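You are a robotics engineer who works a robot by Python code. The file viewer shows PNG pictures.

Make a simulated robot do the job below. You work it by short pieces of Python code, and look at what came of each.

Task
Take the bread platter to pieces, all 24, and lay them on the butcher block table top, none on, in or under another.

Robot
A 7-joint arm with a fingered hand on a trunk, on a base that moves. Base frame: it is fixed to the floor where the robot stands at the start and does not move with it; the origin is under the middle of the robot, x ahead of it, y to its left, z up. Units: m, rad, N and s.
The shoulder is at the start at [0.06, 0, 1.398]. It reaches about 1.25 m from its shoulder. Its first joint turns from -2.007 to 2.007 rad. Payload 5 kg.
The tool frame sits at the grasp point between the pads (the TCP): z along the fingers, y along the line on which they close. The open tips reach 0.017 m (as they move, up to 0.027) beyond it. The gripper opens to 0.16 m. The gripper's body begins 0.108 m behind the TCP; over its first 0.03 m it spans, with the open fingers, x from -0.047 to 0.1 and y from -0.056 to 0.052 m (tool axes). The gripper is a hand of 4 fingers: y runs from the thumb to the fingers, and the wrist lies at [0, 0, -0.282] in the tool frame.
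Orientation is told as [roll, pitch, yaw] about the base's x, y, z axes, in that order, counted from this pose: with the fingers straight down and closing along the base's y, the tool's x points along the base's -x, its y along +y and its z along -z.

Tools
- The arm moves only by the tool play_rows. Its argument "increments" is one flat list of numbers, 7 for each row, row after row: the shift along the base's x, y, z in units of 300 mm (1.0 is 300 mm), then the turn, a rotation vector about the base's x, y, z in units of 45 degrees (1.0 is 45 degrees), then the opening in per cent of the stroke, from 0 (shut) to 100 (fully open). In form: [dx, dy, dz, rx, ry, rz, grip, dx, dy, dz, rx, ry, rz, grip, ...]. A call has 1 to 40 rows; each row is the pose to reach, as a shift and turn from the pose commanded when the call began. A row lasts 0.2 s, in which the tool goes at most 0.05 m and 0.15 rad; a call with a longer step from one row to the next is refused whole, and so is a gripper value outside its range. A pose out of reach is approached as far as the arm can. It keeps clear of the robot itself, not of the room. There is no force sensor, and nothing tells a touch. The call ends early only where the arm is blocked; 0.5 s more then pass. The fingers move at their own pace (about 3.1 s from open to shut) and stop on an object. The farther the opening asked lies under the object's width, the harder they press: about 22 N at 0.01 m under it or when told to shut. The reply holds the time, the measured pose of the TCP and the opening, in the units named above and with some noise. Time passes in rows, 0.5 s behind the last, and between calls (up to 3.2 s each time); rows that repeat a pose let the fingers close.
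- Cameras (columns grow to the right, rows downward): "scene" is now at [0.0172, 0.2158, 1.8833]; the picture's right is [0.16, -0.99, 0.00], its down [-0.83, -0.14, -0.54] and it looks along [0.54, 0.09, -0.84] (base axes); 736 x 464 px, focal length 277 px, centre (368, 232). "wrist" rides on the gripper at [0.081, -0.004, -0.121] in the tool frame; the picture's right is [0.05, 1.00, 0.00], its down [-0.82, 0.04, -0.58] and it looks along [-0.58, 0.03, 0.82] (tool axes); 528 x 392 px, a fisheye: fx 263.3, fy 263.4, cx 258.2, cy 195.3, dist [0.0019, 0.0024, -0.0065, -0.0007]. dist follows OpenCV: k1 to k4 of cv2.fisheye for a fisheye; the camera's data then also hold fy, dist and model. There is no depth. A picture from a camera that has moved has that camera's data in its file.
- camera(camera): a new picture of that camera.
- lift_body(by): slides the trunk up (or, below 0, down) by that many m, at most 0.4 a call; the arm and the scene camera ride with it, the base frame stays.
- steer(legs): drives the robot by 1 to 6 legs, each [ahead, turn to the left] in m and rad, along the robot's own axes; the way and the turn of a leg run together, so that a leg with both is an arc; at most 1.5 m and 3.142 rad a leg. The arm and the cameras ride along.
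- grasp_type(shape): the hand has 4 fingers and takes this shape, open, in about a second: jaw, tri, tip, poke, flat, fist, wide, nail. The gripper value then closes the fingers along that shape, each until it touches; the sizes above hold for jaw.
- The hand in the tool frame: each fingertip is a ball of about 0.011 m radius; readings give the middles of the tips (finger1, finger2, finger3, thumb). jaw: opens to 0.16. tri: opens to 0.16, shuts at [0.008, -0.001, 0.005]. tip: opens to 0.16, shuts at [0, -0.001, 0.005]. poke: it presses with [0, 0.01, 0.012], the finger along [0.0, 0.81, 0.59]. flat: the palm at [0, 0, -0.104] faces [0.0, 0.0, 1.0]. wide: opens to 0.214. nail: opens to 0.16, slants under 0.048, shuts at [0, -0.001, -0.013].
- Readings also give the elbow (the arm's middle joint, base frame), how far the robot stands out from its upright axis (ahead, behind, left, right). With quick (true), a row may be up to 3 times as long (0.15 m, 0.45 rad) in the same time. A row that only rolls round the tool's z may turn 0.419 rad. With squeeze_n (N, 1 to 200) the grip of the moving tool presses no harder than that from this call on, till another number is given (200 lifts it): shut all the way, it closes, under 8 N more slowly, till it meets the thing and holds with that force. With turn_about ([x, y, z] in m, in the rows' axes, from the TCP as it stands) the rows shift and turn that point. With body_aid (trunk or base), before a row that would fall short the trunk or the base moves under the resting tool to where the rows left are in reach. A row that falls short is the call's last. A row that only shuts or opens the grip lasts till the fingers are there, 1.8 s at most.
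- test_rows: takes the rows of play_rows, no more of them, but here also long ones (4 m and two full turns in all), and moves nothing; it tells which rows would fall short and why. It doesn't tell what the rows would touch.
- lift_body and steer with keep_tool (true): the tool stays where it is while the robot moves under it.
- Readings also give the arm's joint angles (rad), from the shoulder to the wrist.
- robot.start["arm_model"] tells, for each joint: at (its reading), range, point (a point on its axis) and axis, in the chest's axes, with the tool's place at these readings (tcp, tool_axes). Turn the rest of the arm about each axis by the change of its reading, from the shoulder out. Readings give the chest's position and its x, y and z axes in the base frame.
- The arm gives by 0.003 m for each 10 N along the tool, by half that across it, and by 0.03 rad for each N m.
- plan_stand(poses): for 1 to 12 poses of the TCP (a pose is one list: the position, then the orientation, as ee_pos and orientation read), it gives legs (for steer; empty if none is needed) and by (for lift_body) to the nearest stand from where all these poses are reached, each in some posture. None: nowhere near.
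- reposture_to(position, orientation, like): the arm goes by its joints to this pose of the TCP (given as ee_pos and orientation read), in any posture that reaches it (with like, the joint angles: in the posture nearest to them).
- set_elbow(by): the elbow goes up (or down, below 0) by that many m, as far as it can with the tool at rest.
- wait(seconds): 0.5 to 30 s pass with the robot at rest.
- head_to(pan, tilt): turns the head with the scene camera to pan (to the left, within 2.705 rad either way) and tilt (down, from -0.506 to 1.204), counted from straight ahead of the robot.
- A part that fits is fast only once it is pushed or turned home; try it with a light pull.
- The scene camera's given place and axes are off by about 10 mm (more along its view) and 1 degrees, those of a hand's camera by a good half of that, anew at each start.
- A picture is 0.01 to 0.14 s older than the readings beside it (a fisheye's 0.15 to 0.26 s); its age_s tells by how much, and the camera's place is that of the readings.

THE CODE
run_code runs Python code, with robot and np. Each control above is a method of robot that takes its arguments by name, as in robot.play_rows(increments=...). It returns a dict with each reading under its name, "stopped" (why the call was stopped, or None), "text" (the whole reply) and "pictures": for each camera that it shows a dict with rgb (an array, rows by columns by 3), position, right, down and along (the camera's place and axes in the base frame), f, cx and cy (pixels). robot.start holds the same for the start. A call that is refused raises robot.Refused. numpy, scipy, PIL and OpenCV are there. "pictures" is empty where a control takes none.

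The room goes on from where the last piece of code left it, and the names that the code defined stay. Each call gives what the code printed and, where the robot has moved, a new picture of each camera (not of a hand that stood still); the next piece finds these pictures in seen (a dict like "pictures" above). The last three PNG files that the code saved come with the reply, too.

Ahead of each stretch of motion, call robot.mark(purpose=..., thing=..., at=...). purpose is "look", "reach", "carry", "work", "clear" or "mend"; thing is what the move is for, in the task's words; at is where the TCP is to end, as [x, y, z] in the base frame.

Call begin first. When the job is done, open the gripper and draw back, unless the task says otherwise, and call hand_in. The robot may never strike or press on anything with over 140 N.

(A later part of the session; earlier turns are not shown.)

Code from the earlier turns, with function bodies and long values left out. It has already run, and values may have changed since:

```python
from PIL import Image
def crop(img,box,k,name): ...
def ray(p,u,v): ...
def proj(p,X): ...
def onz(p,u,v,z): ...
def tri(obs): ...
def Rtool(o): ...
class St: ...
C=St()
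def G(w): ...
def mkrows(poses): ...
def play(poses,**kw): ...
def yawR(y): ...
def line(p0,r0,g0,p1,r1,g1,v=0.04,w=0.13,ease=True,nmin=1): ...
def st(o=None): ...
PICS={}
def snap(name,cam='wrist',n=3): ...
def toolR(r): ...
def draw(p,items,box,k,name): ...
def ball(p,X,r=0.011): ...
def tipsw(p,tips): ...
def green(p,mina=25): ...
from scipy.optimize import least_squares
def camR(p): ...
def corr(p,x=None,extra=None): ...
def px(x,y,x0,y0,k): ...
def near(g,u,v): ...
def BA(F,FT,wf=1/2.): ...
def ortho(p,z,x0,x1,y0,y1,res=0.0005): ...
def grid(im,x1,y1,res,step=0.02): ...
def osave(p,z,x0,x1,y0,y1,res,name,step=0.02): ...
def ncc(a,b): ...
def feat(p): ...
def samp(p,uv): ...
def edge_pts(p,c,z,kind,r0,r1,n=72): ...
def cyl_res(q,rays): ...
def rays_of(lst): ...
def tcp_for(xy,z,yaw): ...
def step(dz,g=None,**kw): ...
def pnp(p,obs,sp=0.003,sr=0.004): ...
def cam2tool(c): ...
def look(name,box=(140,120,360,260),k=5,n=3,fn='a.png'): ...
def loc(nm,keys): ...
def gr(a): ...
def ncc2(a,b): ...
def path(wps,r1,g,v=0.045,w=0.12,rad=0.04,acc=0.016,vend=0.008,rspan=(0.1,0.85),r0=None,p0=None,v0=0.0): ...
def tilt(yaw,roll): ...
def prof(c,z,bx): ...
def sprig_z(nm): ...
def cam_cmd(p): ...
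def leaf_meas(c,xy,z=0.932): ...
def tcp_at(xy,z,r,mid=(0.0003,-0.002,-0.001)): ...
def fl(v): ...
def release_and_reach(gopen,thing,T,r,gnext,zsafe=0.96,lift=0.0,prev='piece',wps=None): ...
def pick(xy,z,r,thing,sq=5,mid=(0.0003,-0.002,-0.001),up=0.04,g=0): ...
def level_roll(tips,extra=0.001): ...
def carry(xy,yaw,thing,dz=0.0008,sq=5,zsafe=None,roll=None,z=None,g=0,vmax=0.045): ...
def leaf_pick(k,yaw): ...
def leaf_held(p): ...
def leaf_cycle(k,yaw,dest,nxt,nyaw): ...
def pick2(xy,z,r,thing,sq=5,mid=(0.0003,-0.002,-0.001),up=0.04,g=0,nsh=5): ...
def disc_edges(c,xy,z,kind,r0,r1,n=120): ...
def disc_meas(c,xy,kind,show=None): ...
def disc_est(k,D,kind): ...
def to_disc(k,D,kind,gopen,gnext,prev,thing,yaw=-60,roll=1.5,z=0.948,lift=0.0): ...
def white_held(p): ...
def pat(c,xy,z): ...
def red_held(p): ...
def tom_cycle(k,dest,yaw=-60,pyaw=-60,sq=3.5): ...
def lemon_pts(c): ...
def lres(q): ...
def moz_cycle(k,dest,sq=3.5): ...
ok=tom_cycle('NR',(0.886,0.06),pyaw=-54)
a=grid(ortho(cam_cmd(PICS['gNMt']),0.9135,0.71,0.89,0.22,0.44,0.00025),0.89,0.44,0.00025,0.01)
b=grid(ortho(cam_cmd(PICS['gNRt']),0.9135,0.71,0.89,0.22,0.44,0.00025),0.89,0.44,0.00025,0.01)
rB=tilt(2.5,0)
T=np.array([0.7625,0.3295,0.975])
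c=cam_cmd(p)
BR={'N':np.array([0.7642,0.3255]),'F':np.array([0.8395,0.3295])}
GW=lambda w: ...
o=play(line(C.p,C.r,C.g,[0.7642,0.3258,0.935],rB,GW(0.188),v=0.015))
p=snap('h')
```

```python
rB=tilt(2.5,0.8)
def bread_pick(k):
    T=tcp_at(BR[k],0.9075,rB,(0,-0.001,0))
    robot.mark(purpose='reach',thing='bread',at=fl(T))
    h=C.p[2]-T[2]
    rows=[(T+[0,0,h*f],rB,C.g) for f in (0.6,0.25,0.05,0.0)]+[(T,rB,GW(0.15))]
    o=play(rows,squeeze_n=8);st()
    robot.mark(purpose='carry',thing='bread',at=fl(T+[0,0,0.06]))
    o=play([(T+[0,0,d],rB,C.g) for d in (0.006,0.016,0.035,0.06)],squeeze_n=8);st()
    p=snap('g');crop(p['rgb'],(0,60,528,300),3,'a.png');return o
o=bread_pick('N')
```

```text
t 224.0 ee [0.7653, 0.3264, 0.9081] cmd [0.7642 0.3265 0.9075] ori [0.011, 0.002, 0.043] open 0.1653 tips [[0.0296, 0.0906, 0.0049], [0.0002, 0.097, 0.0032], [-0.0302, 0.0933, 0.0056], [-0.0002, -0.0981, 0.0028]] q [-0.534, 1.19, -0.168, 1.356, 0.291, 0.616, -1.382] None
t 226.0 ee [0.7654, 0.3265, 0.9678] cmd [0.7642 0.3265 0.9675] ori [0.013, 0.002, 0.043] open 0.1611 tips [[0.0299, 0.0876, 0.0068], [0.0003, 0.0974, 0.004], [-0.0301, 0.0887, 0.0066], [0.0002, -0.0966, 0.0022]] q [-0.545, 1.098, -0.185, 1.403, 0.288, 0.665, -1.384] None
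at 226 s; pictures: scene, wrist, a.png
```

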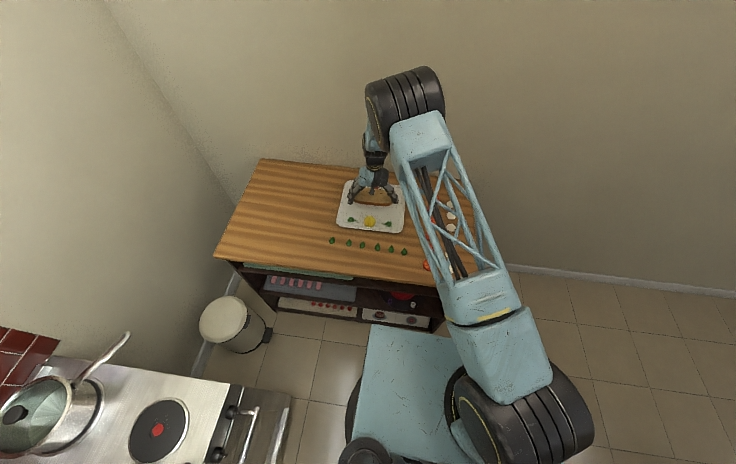

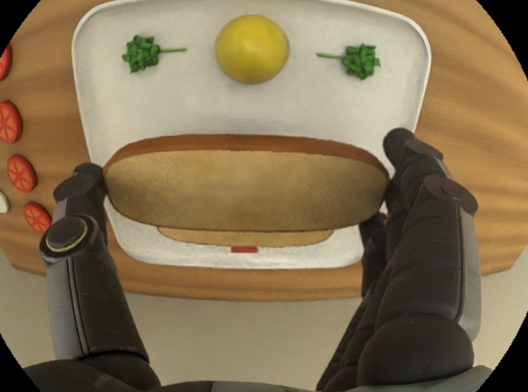

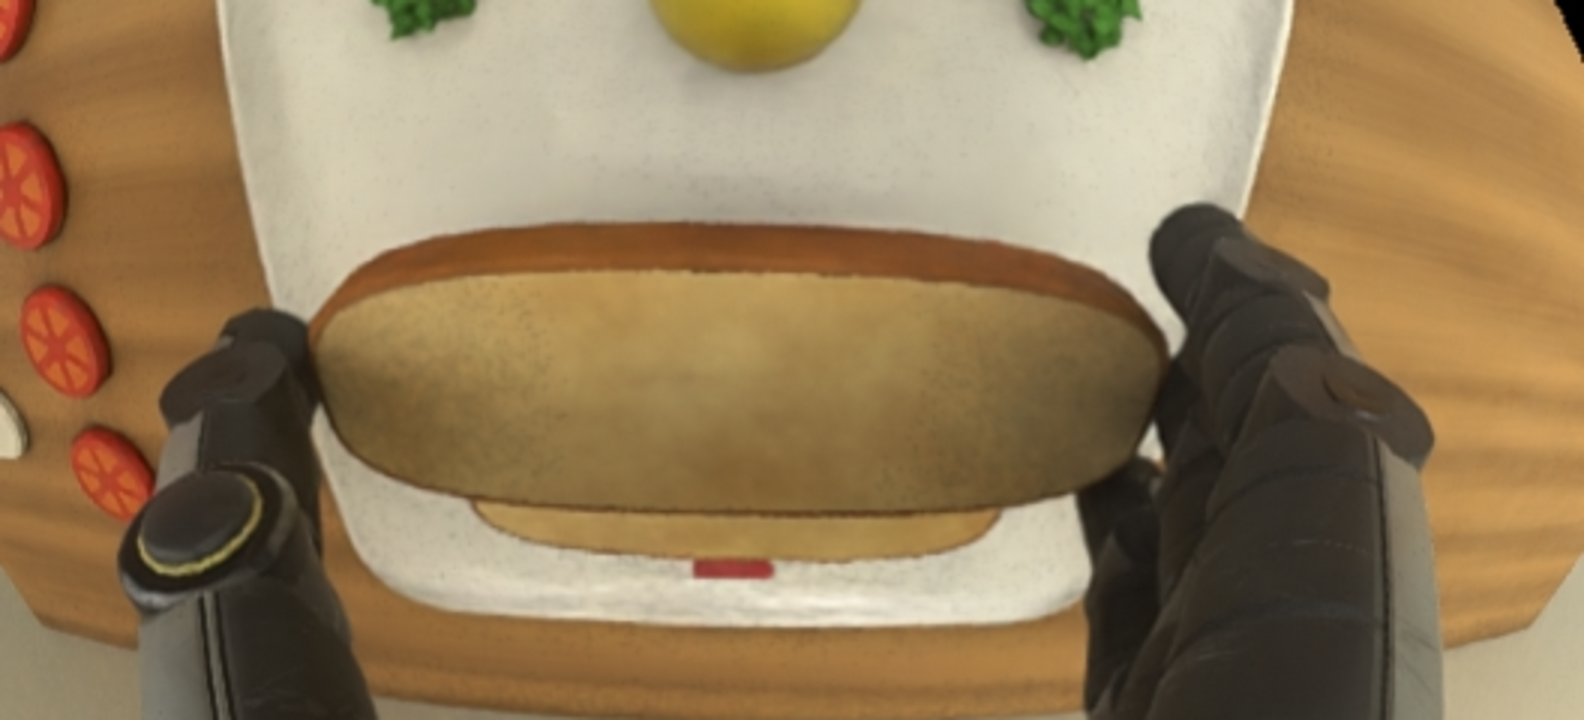

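```python
o=carry((0.545,0.685),0,'bread',roll=0.8,z=0.9005,sq=8,g=C.g,vmax=0.04);p=snap('p');crop(p['rgb'],(0,60,528,300),3,'a.png')
```

```text
roll 0.8
t 229.2 ee [0.5463, 0.6862, 0.9019] cmd [0.545  0.685  0.9005] ori [0.014, 0.003, 0.003] open 0.1611 tips [[0.0299, 0.0876, 0.0068], [0.0003, 0.0974, 0.004], [-0.0287, 0.0889, 0.0069], [-0.0004, -0.0982, 0.0007]] q [-1.068, 1.307, -0.229, 1.1, 0.339, 0.759, -0.813] None
at 229 s; pictures: scene, wrist, a.png
```

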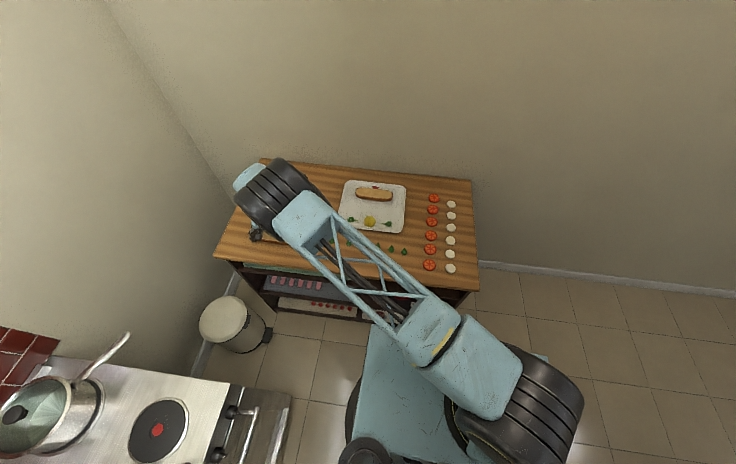

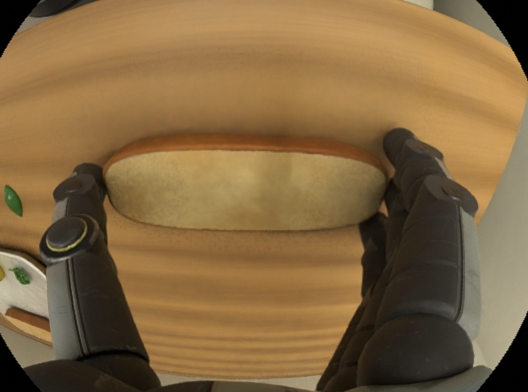

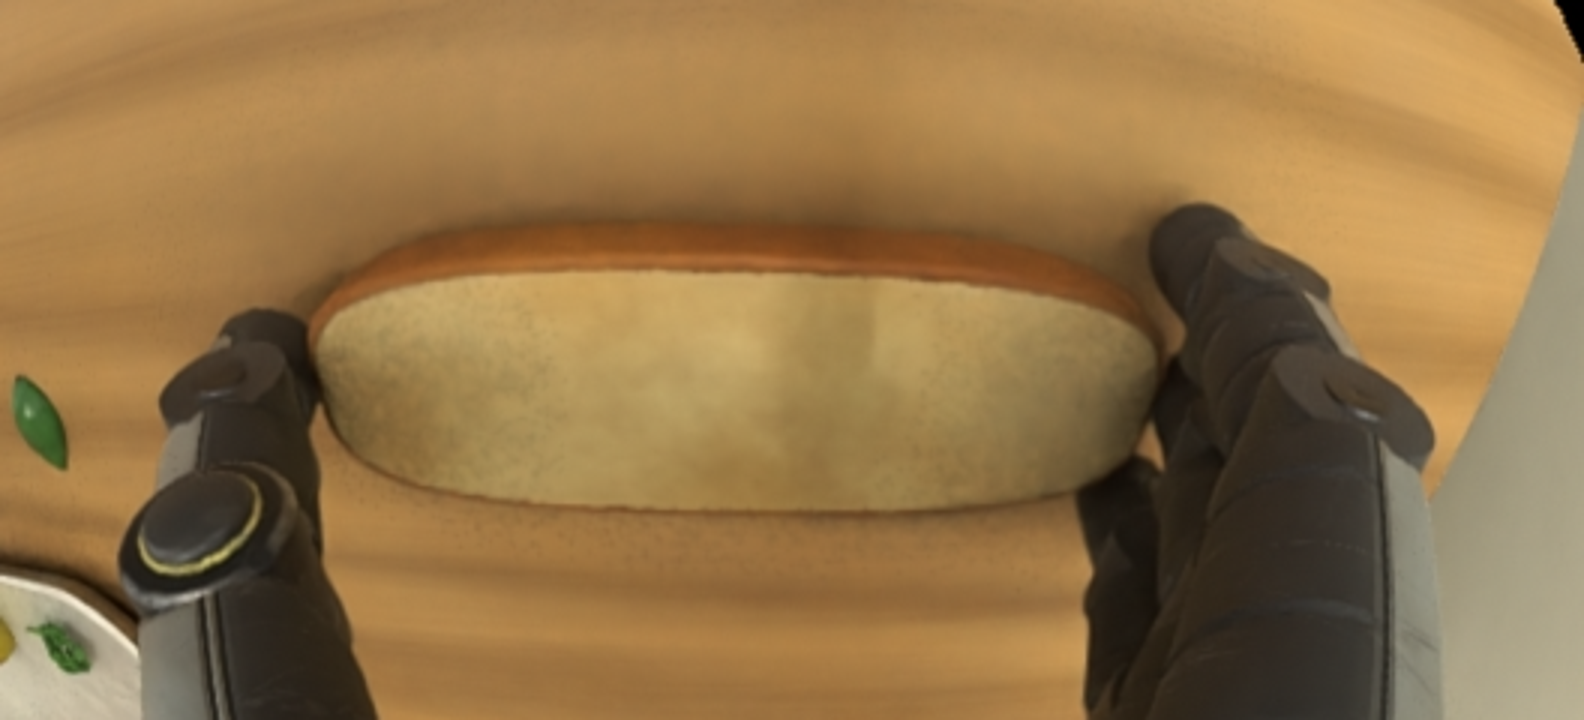

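```python
T=tcp_at(BR['F'],0.945,rB,(0,-0.001,0))
o=release_and_reach(GW(0.188),'bread',T,rB,GW(0.188),prev='bread',wps=[[C.p[0],C.p[1],0.975],[T[0]-0.005,T[1]+0.006,0.975],T])
p=snap('h');c=cam_cmd(p)
osave(c,0.9135,0.78,0.91,0.2,0.46,0.00025,'a.png',0.01)
```

```text
t 234.8 ee [0.8413, 0.3288, 0.9448] cmd [0.8395 0.3305 0.945 ] ori [0.011, 0.0, 0.042] open 0.1858 tips [[0.03, 0.1051, -0.0031], [0.0, 0.1038, -0.0026], [-0.0299, 0.1051, -0.002], [0.0003, -0.1071, -0.0043]] q [-0.497, 1.246, -0.199, 1.11, 0.281, 0.808, -1.377] None
at 235 s; pictures: scene, wrist, a.png
```

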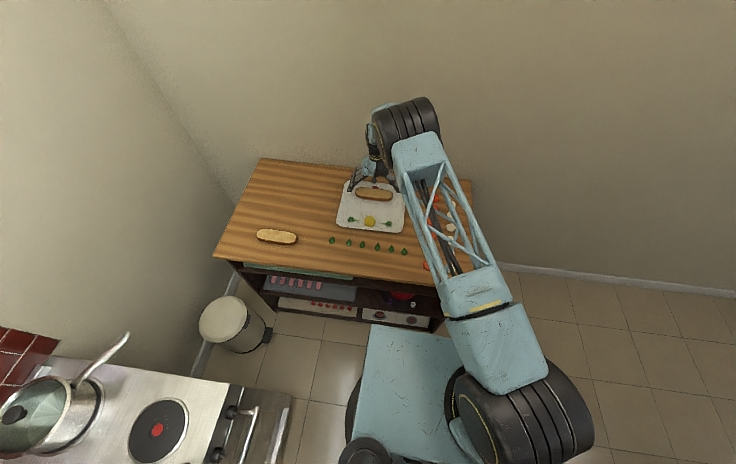

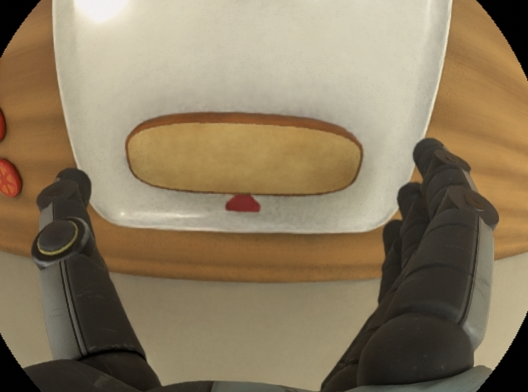

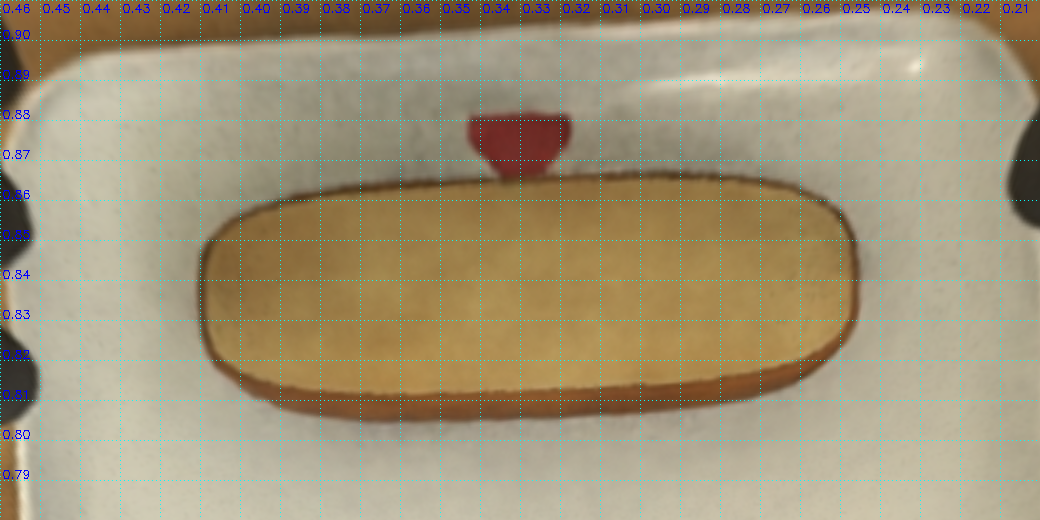

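```python
BR['F']=np.array([0.8385,0.3285])
o=bread_pick('F')
if o['opening']>0.156:
    o=carry((0.637,0.68),0,'bread',roll=0.8,z=0.9005,sq=8,g=C.g,vmax=0.04);p=snap('p');crop(p['rgb'],(0,60,528,300),3,'b.png')
```

```text
t 236.9 ee [0.8385, 0.3302, 0.9068] cmd [0.8385 0.3295 0.9075] ori [0.011, 0.0, 0.042] open 0.1631 tips [[0.0295, 0.0861, 0.0073], [-0.0001, 0.0982, 0.0016], [-0.03, 0.0872, 0.0071], [0.0, -0.0998, 0.0011]] q [-0.492, 1.302, -0.188, 1.079, 0.278, 0.778, -1.372] None
t 238.3 ee [0.8382, 0.3296, 0.9681] cmd [0.8385 0.3295 0.9675] ori [0.016, -0.001, 0.044] open 0.1553 tips [[0.0294, 0.0771, 0.0083], [0.0, 0.0981, 0.0032], [-0.0303, 0.0826, 0.006], [0.0003, -0.0962, 0.003]] q [-0.503, 1.211, -0.204, 1.134, 0.281, 0.815, -1.379] None
at 238 s; pictures: scene, wrist, a.png
```

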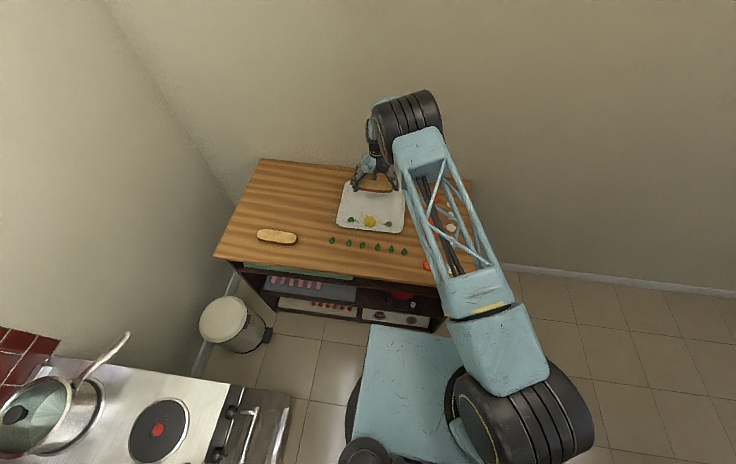

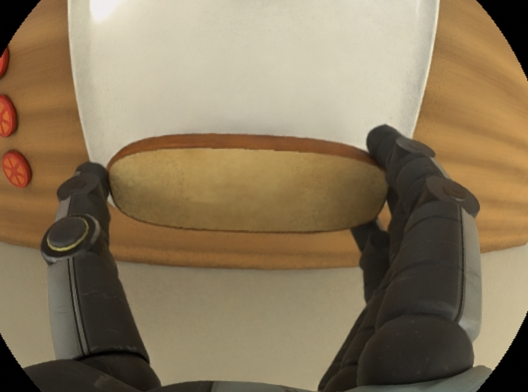

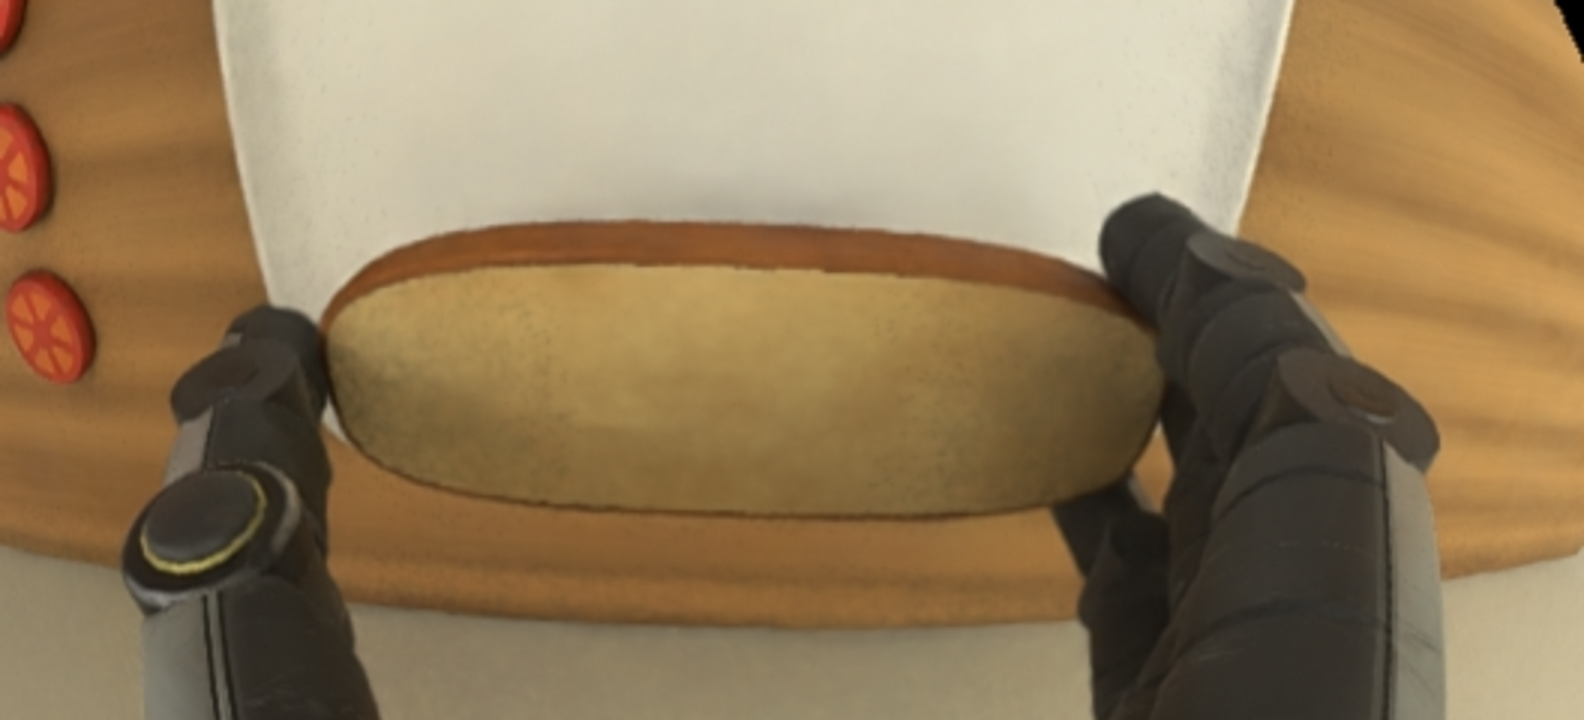

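```python
o=carry((0.637,0.68),0,'bread',roll=0.8,z=0.9007,sq=8,g=C.g,vmax=0.04);p=snap('p');crop(p['rgb'],(0,60,528,300),3,'b.png')
# lemon and sprigs from the earlier pictures
print(robot.test_rows(increments=mkrows([([0.694,0.325,0.96],yawR(-88),30),([0.694,0.325,0.89],yawR(-88),30),([0.73,0.535,0.95],yawR(-90),30),([0.73,0.535,0.88],yawR(-90),30)]))['text'])
```

```text
roll 0.8
t 241.7 ee [0.6372, 0.6803, 0.9033] cmd [0.637  0.68   0.9007] ori [0.014, 0.002, 0.001] open 0.1547 tips [[0.0294, 0.0771, 0.0083], [0.0007, 0.0978, 0.003], [-0.0304, 0.0812, 0.0073], [-0.0003, -0.0974, 0.0017]] q [-0.963, 1.424, -0.251, 0.826, 0.328, 0.913, -0.848] None
every row is in reach
fingertips at the last pose, as now bent (base frame): [[0.807, 0.565, 0.872], [0.827, 0.535, 0.877], [0.811, 0.505, 0.873], [0.633, 0.535, 0.878]]
at 242 s; pictures: scene, wrist, b.png
```

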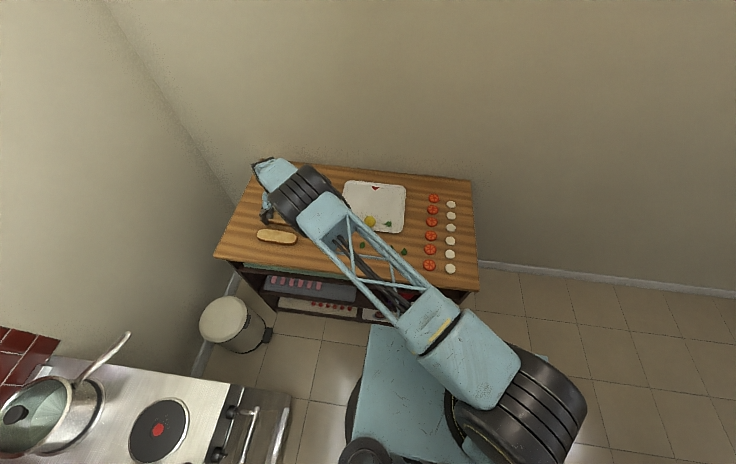

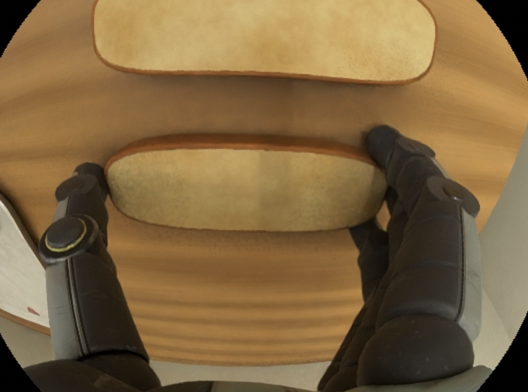

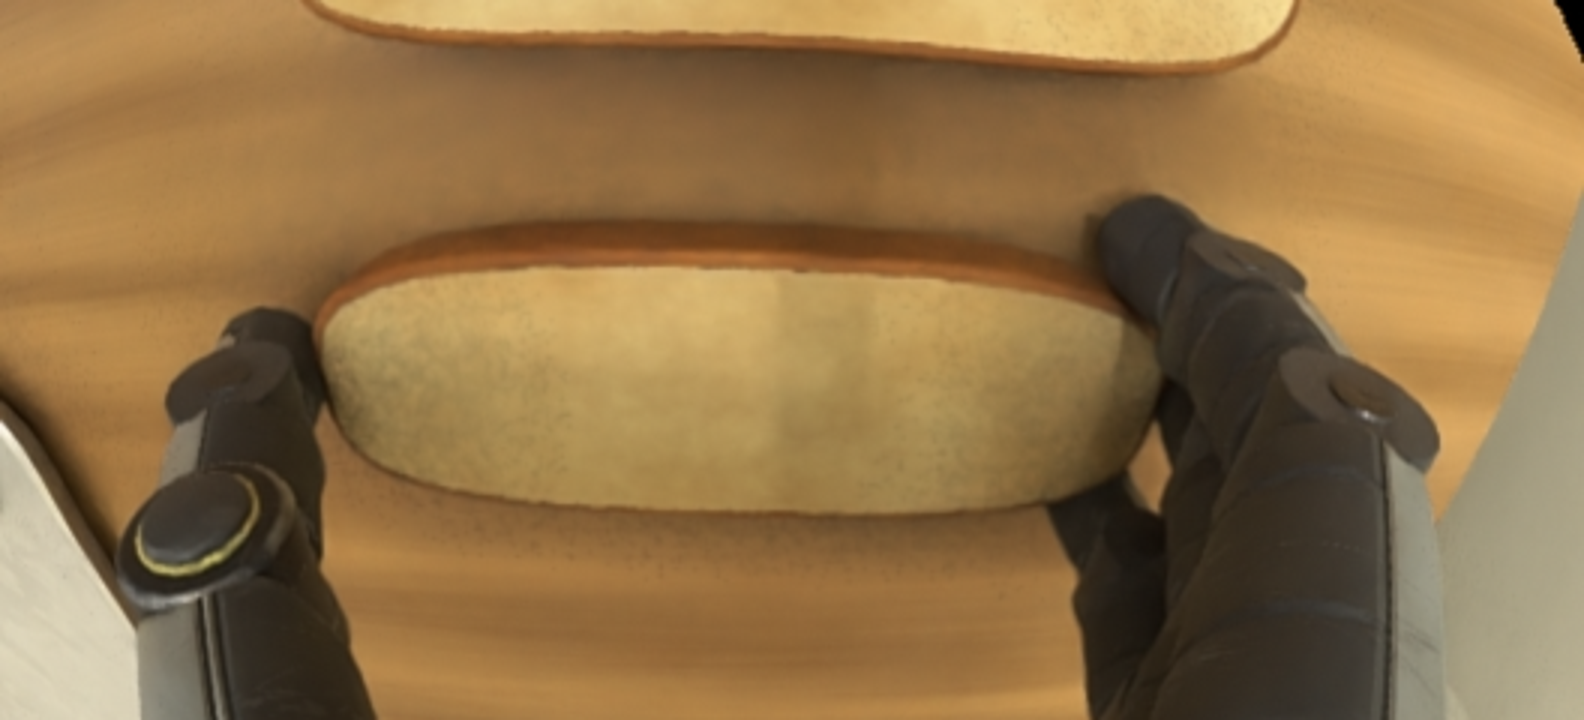

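```python
SP={'R':np.array([0.6975,0.2405]),'L':np.array([0.690,0.397])}
robot.mark(purpose='clear',thing='bread',at=[0.64,0.66,0.975])
o=play([(C.p,C.r,GW(0.188))])
o=play(path([[C.p[0],C.p[1],0.965],[0.64,0.66,0.975]],C.r,GW(0.188),rad=0.02))
rS=tilt(-40,2.5);T=tcp_at(SP['R'],0.925,rS)
robot.mark(purpose='reach',thing='parsley sprig',at=fl(T))
o=robot.grasp_type(shape='nail');C.g=100.;C.last=o
o=play(path([[T[0]-0.002,T[1]+0.01,0.975],T],rS,G(0.036),v=0.04));st()
p=snap('h');c=cam_cmd(p);crop(p['rgb'],(140,90,360,260),5,'a.png')
osave(c,0.894,0.655,0.745,0.19,0.30,0.000125,'b.png',0.01)
```

```text
t 249.6 ee [0.698, 0.2417, 0.9254] cmd [0.699  0.2419 0.925 ] ori [0.046, -0.004, -0.692] open 0.0361 tips [[0.0307, 0.1162, -0.0069], [-0.0002, 0.0277, -0.0124], [-0.0295, 0.1199, -0.0103], [-0.0004, -0.0314, -0.0129]] q [-0.518, 1.054, -0.22, 1.705, 0.553, 0.407, -0.977] None
at 250 s; pictures: scene, wrist, a.png, b.png
```

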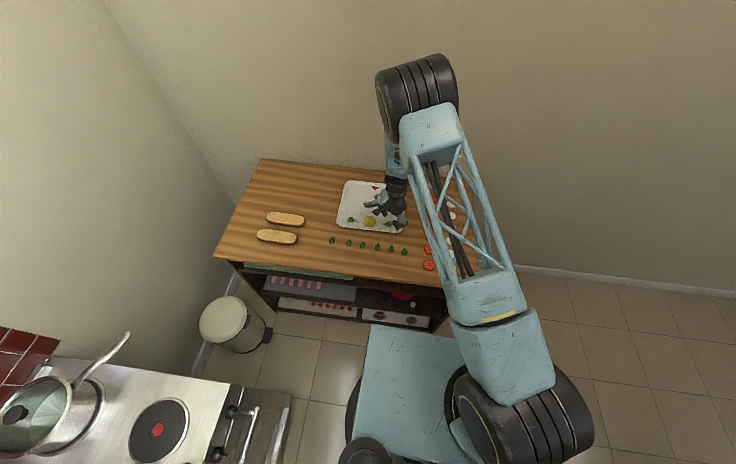

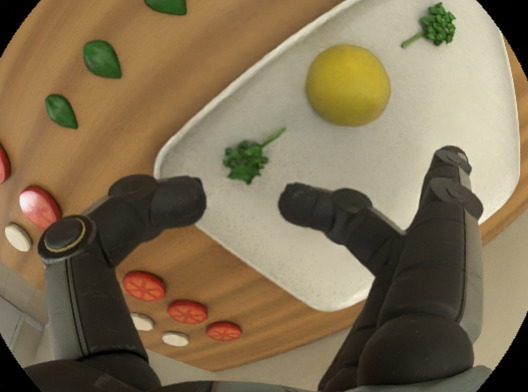

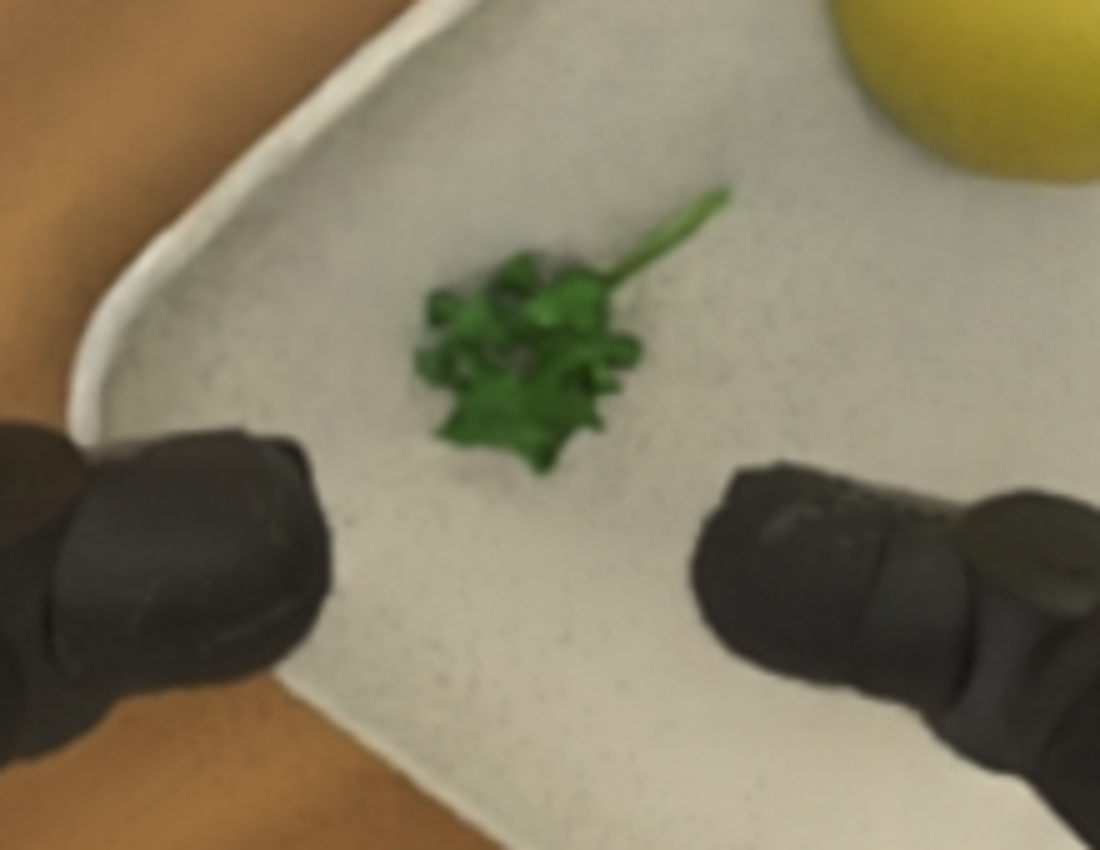

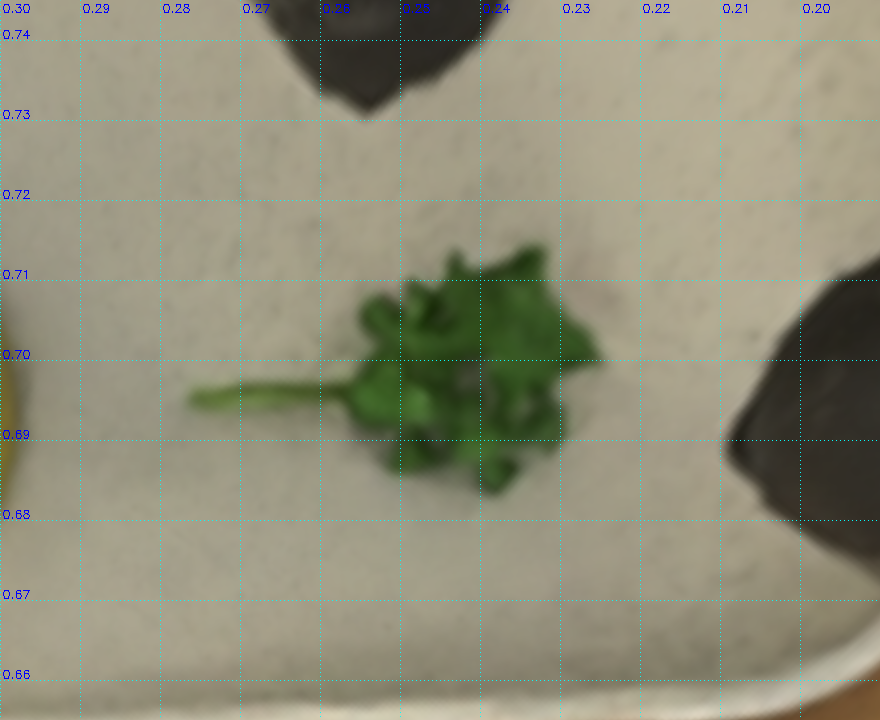

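```python
o=pick(np.array([0.698,0.2415]),0.887,rS,'parsley sprig',sq=3.5,mid=(0.0003,-0.0015,-0.001),up=0.045);p=look('g')
```

```text
t 252.0 ee [0.6996, 0.2427, 0.8904] cmd [0.6992 0.2425 0.887 ] ori [0.036, -0.004, -0.697] open 0.0265 tips [[0.0298, 0.1237, -0.0132], [-0.0004, 0.0249, -0.0121], [-0.0302, 0.1244, -0.0139], [-0.0006, -0.0221, -0.0146]] q [-0.508, 1.119, -0.206, 1.663, 0.552, 0.386, -0.967] None
t 253.4 ee [0.6994, 0.2418, 0.9317] cmd [0.6992 0.2425 0.932 ] ori [0.044, -0.003, -0.699] open 0.0259 tips [[0.0299, 0.1097, -0.0024], [0.0002, 0.0242, -0.0118], [-0.0309, 0.1095, -0.0039], [0.0002, -0.0234, -0.0136]] q [-0.525, 1.044, -0.23, 1.707, 0.555, 0.419, -0.967] None
at 253 s; pictures: scene, wrist, a.png
```

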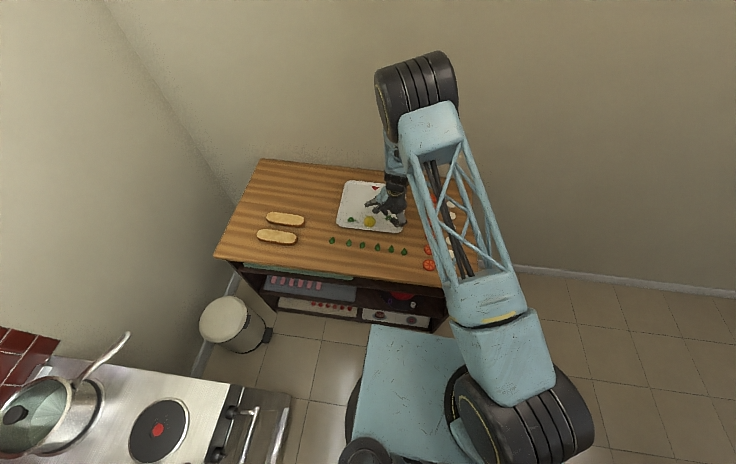

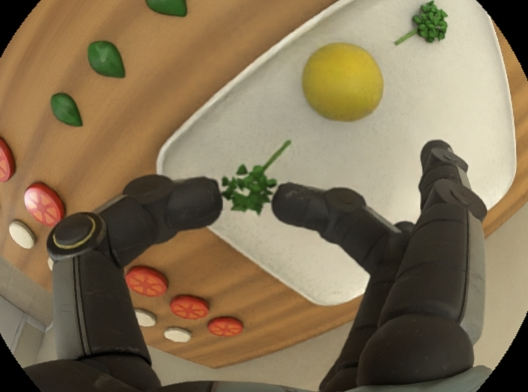

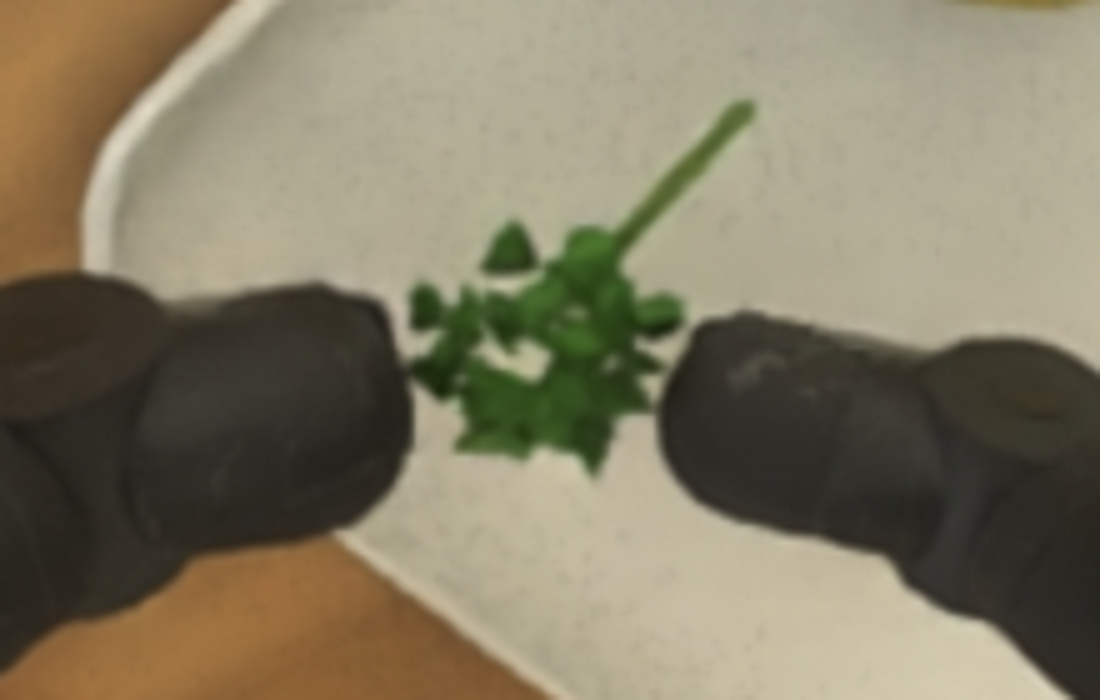

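```python
T=np.array([0.70,0.545,0.8855]);robot.mark(purpose='carry',thing='parsley sprig',at=fl(T))
o=play(path([[0.70,0.26,0.955],[0.70,0.535,0.955],T],tilt(-40,4.0),0,rad=0.04,vend=0.003),squeeze_n=3.5);st()
p=look('p',fn='b.png')
def green_held(p):
    im=p['rgb'][175:205,228:268].astype(float);return ((im[...,1]>1.2*im[...,0]).mean())>0.3
print(green_held(p))
if green_held(p):
    LM=np.array([0.694,0.3228]);rM=tilt(-30,2.5)
    o=release_and_reach(G(0.04),'lemon half',tcp_at(LM,0.948,rM),rM,G(0.062),prev='parsley sprig');p=look('h',box=(120,70,380,260))
```

```text
t 256.1 ee [0.7002, 0.5458, 0.8864] cmd [0.7    0.545  0.8855] ori [0.07, 0.0, -0.702] open 0.0255 tips [[0.0294, 0.111, -0.0034], [0.0002, 0.0247, -0.0114], [-0.0309, 0.1095, -0.0039], [-0.0002, -0.022, -0.0139]] q [-0.881, 1.325, -0.337, 1.15, 0.543, 0.681, -0.487] None
True
t 260.4 ee [0.6963, 0.3247, 0.949] cmd [0.6953 0.3244 0.948 ] ori [0.041, -0.002, -0.526] open 0.062 tips [[0.0298, 0.1254, -0.0151], [-0.0001, 0.0411, -0.0011], [-0.0305, 0.1222, -0.0131], [0.0001, -0.0441, -0.0036]] q [-0.639, 1.049, -0.246, 1.627, 0.506, 0.494, -0.976] None
at 260 s; pictures: scene, wrist, b.png, a.png
```

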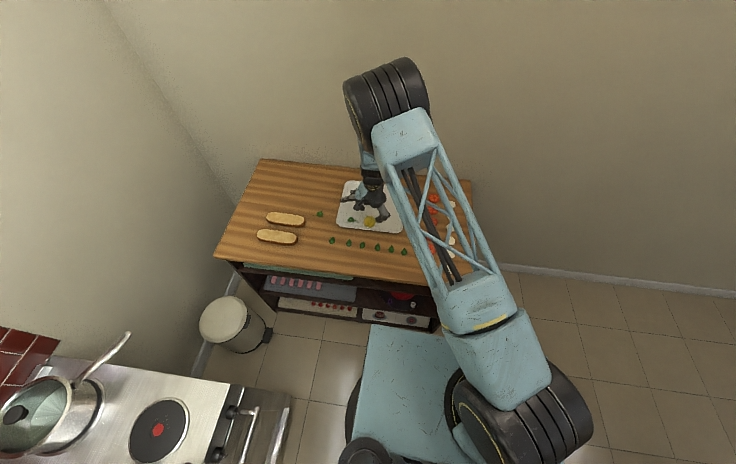

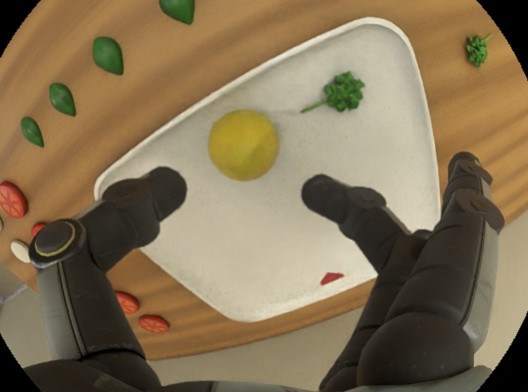

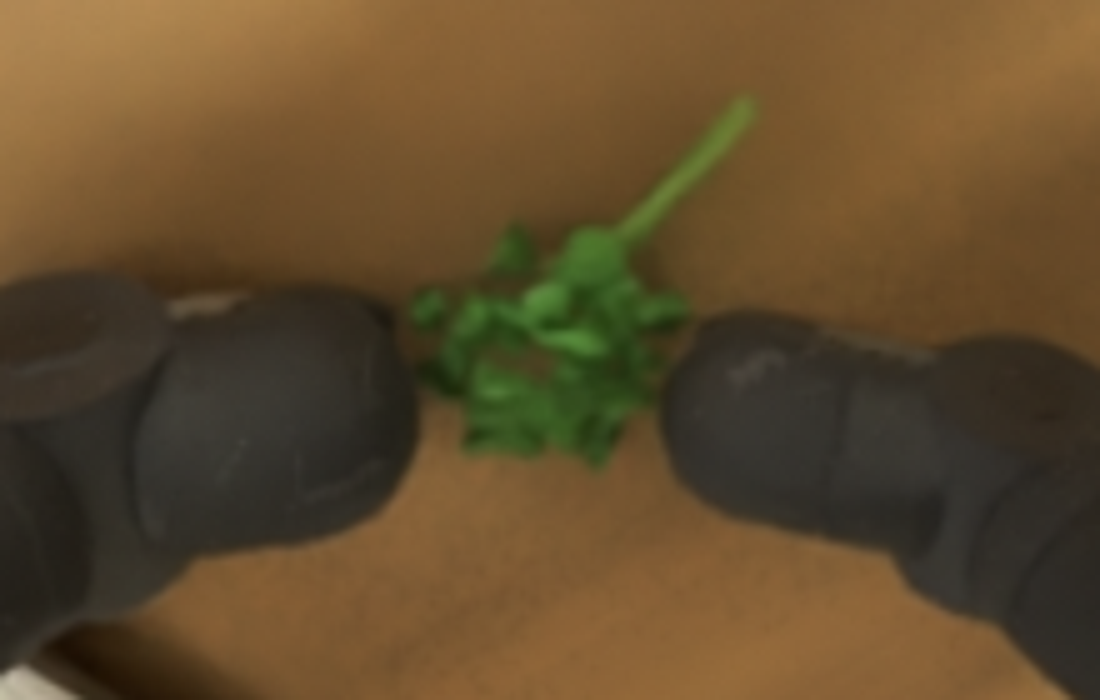

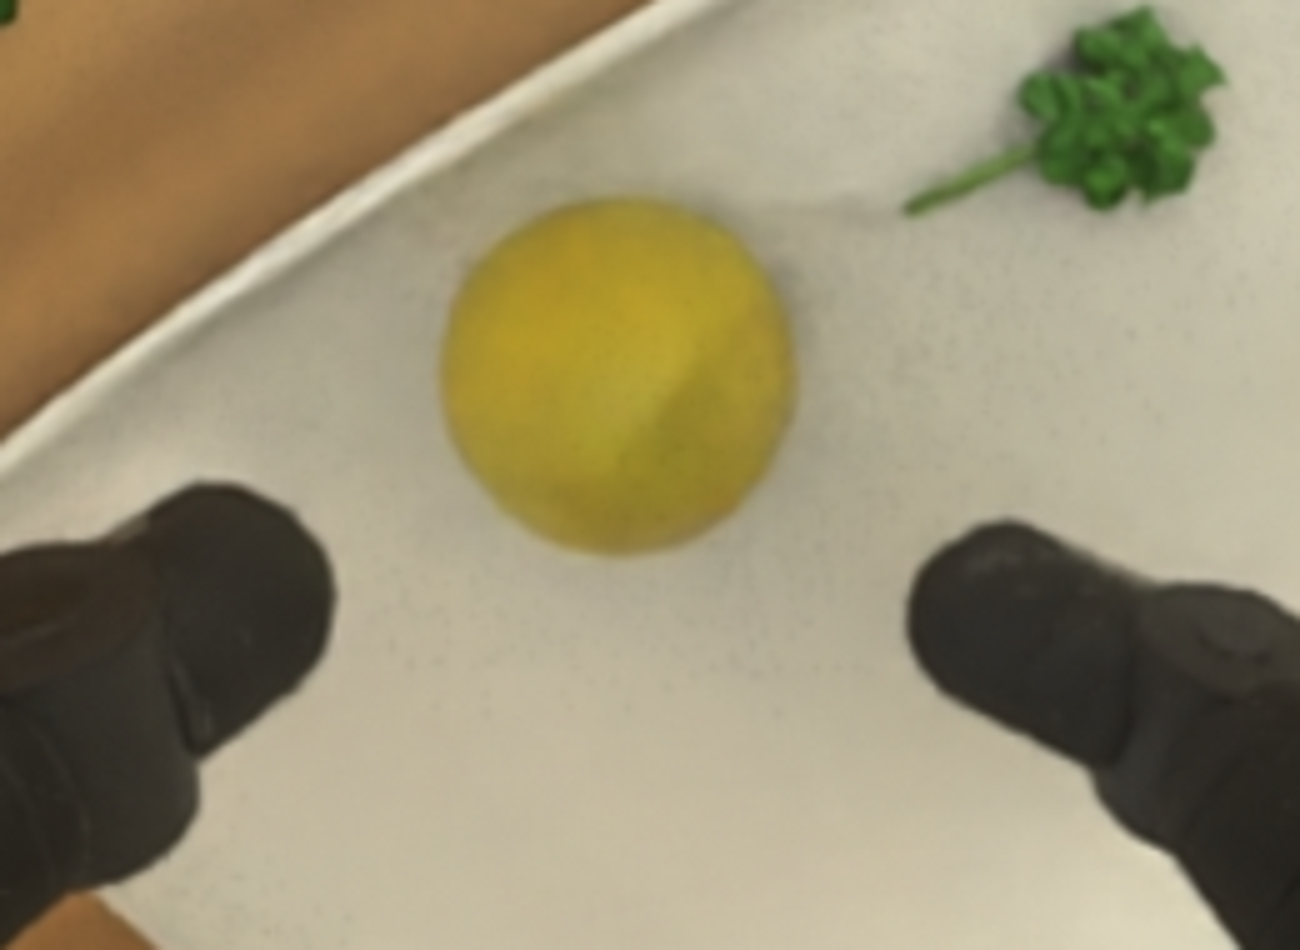

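```python
c=cam_cmd(PICS['h']);P=lemon_pts(c);O,D=rays_of([(c,P)])
f=least_squares(lambda q:lres(np.array([q[0],q[1],0.888,q[2],q[2],0.035])),[0.694,0.323,0.025],x_scale=0.001);print(f.x)
PICS['hLem']=PICS['h']
LM=(f.x[:2]+np.array([0.694,0.3228]))/2
rM=tilt(-22,2.5);T=tcp_at(LM,0.8888,rM,(0.0003,-0.0012,-0.008))
robot.mark(purpose='reach',thing='lemon half',at=fl(T))
rows=[(T+[0,0,dz],r,G(g)) for dz,r,g in [(0.043,tilt(-26,2.5),0.054),(0.027,rM,0.054),(0.014,rM,0.054),(0.007,rM,0.054),(0.004,rM,0.054),(0.002,rM,0.049),(0,rM,0.047)]]+[(T,rM,0)]
o=play(rows,squeeze_n=5);st()
robot.mark(purpose='carry',thing='lemon half',at=fl(T+[0,0,0.045]))
o=play([(T+[0,0,d],rM,0) for d in (0.006,0.014,0.028,0.045)],squeeze_n=5);st();p=look('g',box=(120,100,380,290))
```

```text
[0.6929 0.324  0.0249]
t 262.4 ee [0.6943, 0.3245, 0.8888] cmd [0.6943 0.3247 0.8888] ori [0.046, 0.003, -0.386] open 0.051 tips [[0.0295, 0.1064, -0.001], [-0.0005, 0.0334, -0.0085], [-0.0301, 0.1116, -0.0038], [0.0006, -0.0351, -0.0108]] q [-0.585, 1.141, -0.175, 1.576, 0.457, 0.436, -1.087] None
t 263.8 ee [0.6935, 0.3246, 0.9356] cmd [0.6943 0.3247 0.9338] ori [0.046, 0.005, -0.386] open 0.05 tips [[0.0297, 0.1005, 0.0017], [0.0002, 0.0331, -0.0101], [-0.0301, 0.1116, -0.0038], [0.0004, -0.0362, -0.0122]] q [-0.607, 1.065, -0.206, 1.62, 0.471, 0.478, -1.098] None
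at 264 s; pictures: scene, wrist, a.png
```

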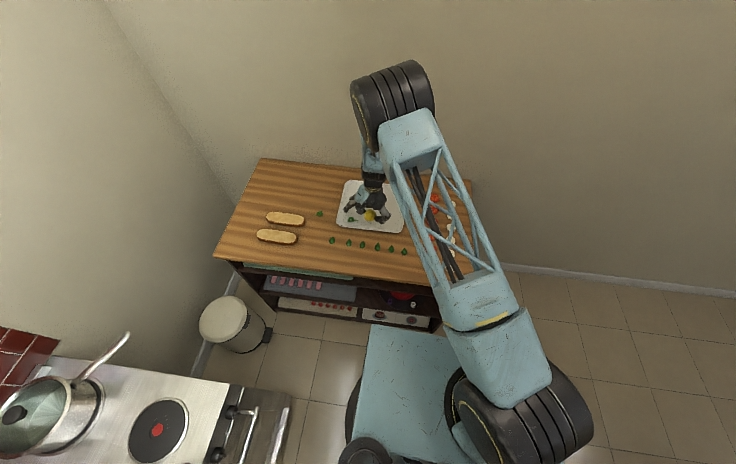

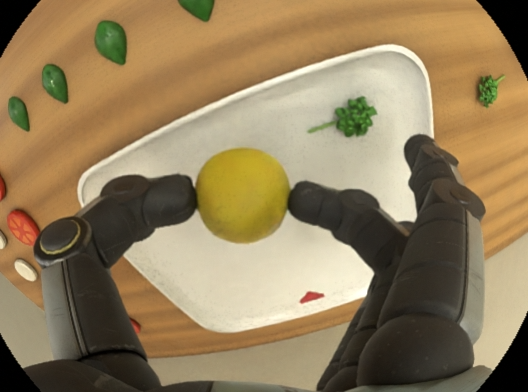

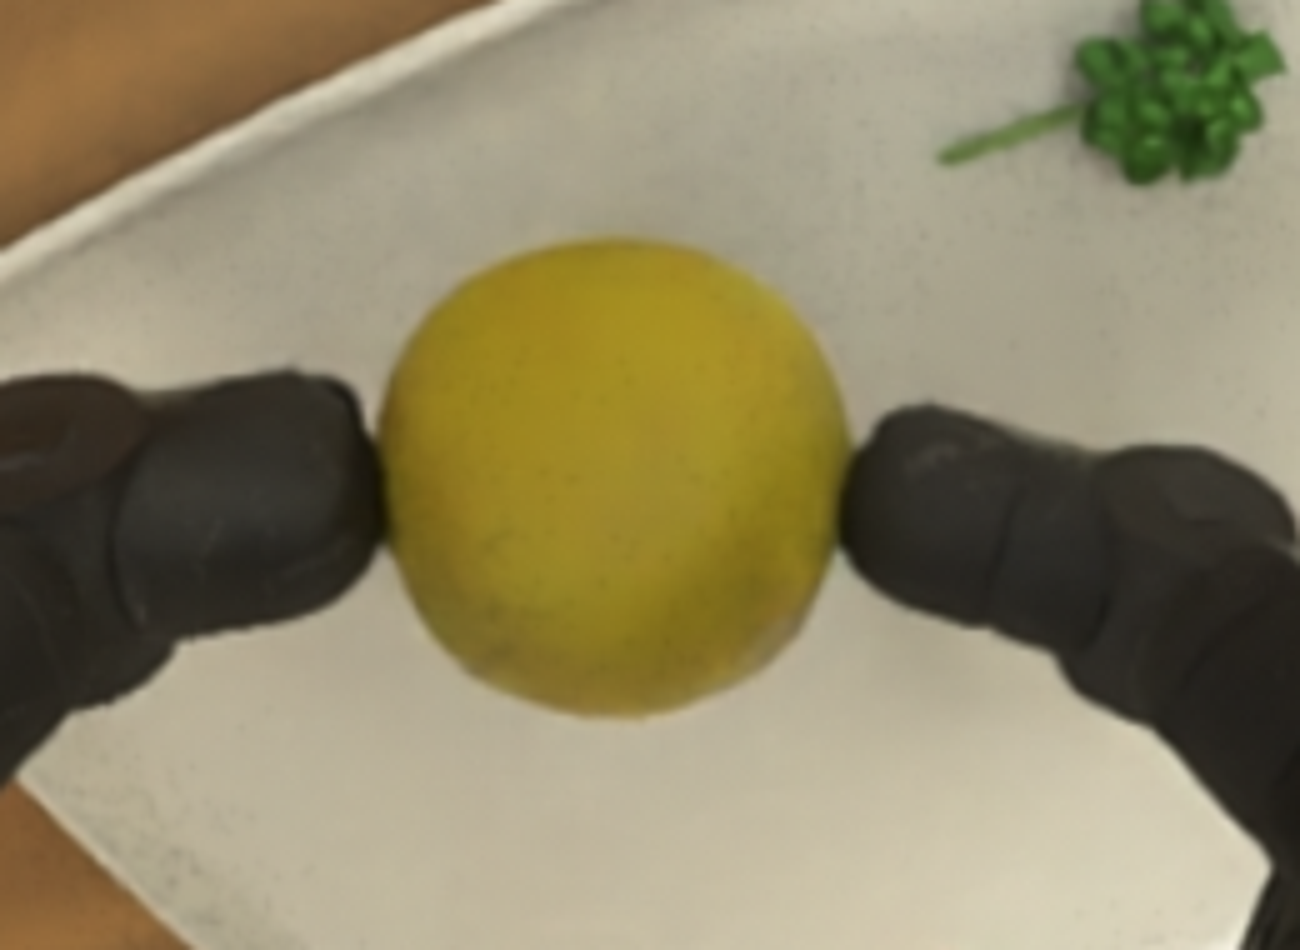

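```python
print(robot.test_rows(increments=mkrows([([0.775,0.565,0.945],tilt(-35,6),0),([0.775,0.565,0.885],tilt(-35,6),0),([0.775,0.565,0.965],tilt(-35,6),0),([0.69,0.397,0.95],tilt(-140,2.5),0),([0.69,0.397,0.887],tilt(-140,2.5),0),([0.535,0.53,0.885],tilt(-95,4),0)]))['text'])
o=carry((0.775,0.565),-35,'lemon half',roll=6.0,z=0.8852,sq=5,zsafe=0.945,vmax=0.035);p=look('p',box=(120,100,380,290),fn='b.png')
```

```text
every row is in reach
fingertips at the last pose, as now bent (base frame): [[0.637, 0.551, 0.89], [0.567, 0.527, 0.898], [0.642, 0.49, 0.897], [0.498, 0.533, 0.895]]
roll 6.0
t 266.4 ee [0.7741, 0.5664, 0.8849] cmd [0.775  0.565  0.8852] ori [0.102, -0.001, -0.609] open 0.0499 tips [[0.0297, 0.1005, 0.0017], [0.0002, 0.0331, -0.0101], [-0.0301, 0.1116, -0.0038], [0.0004, -0.0362, -0.0122]] q [-0.798, 1.449, -0.347, 0.836, 0.504, 0.822, -0.529] None
at 266 s; pictures: scene, wrist, b.png
```

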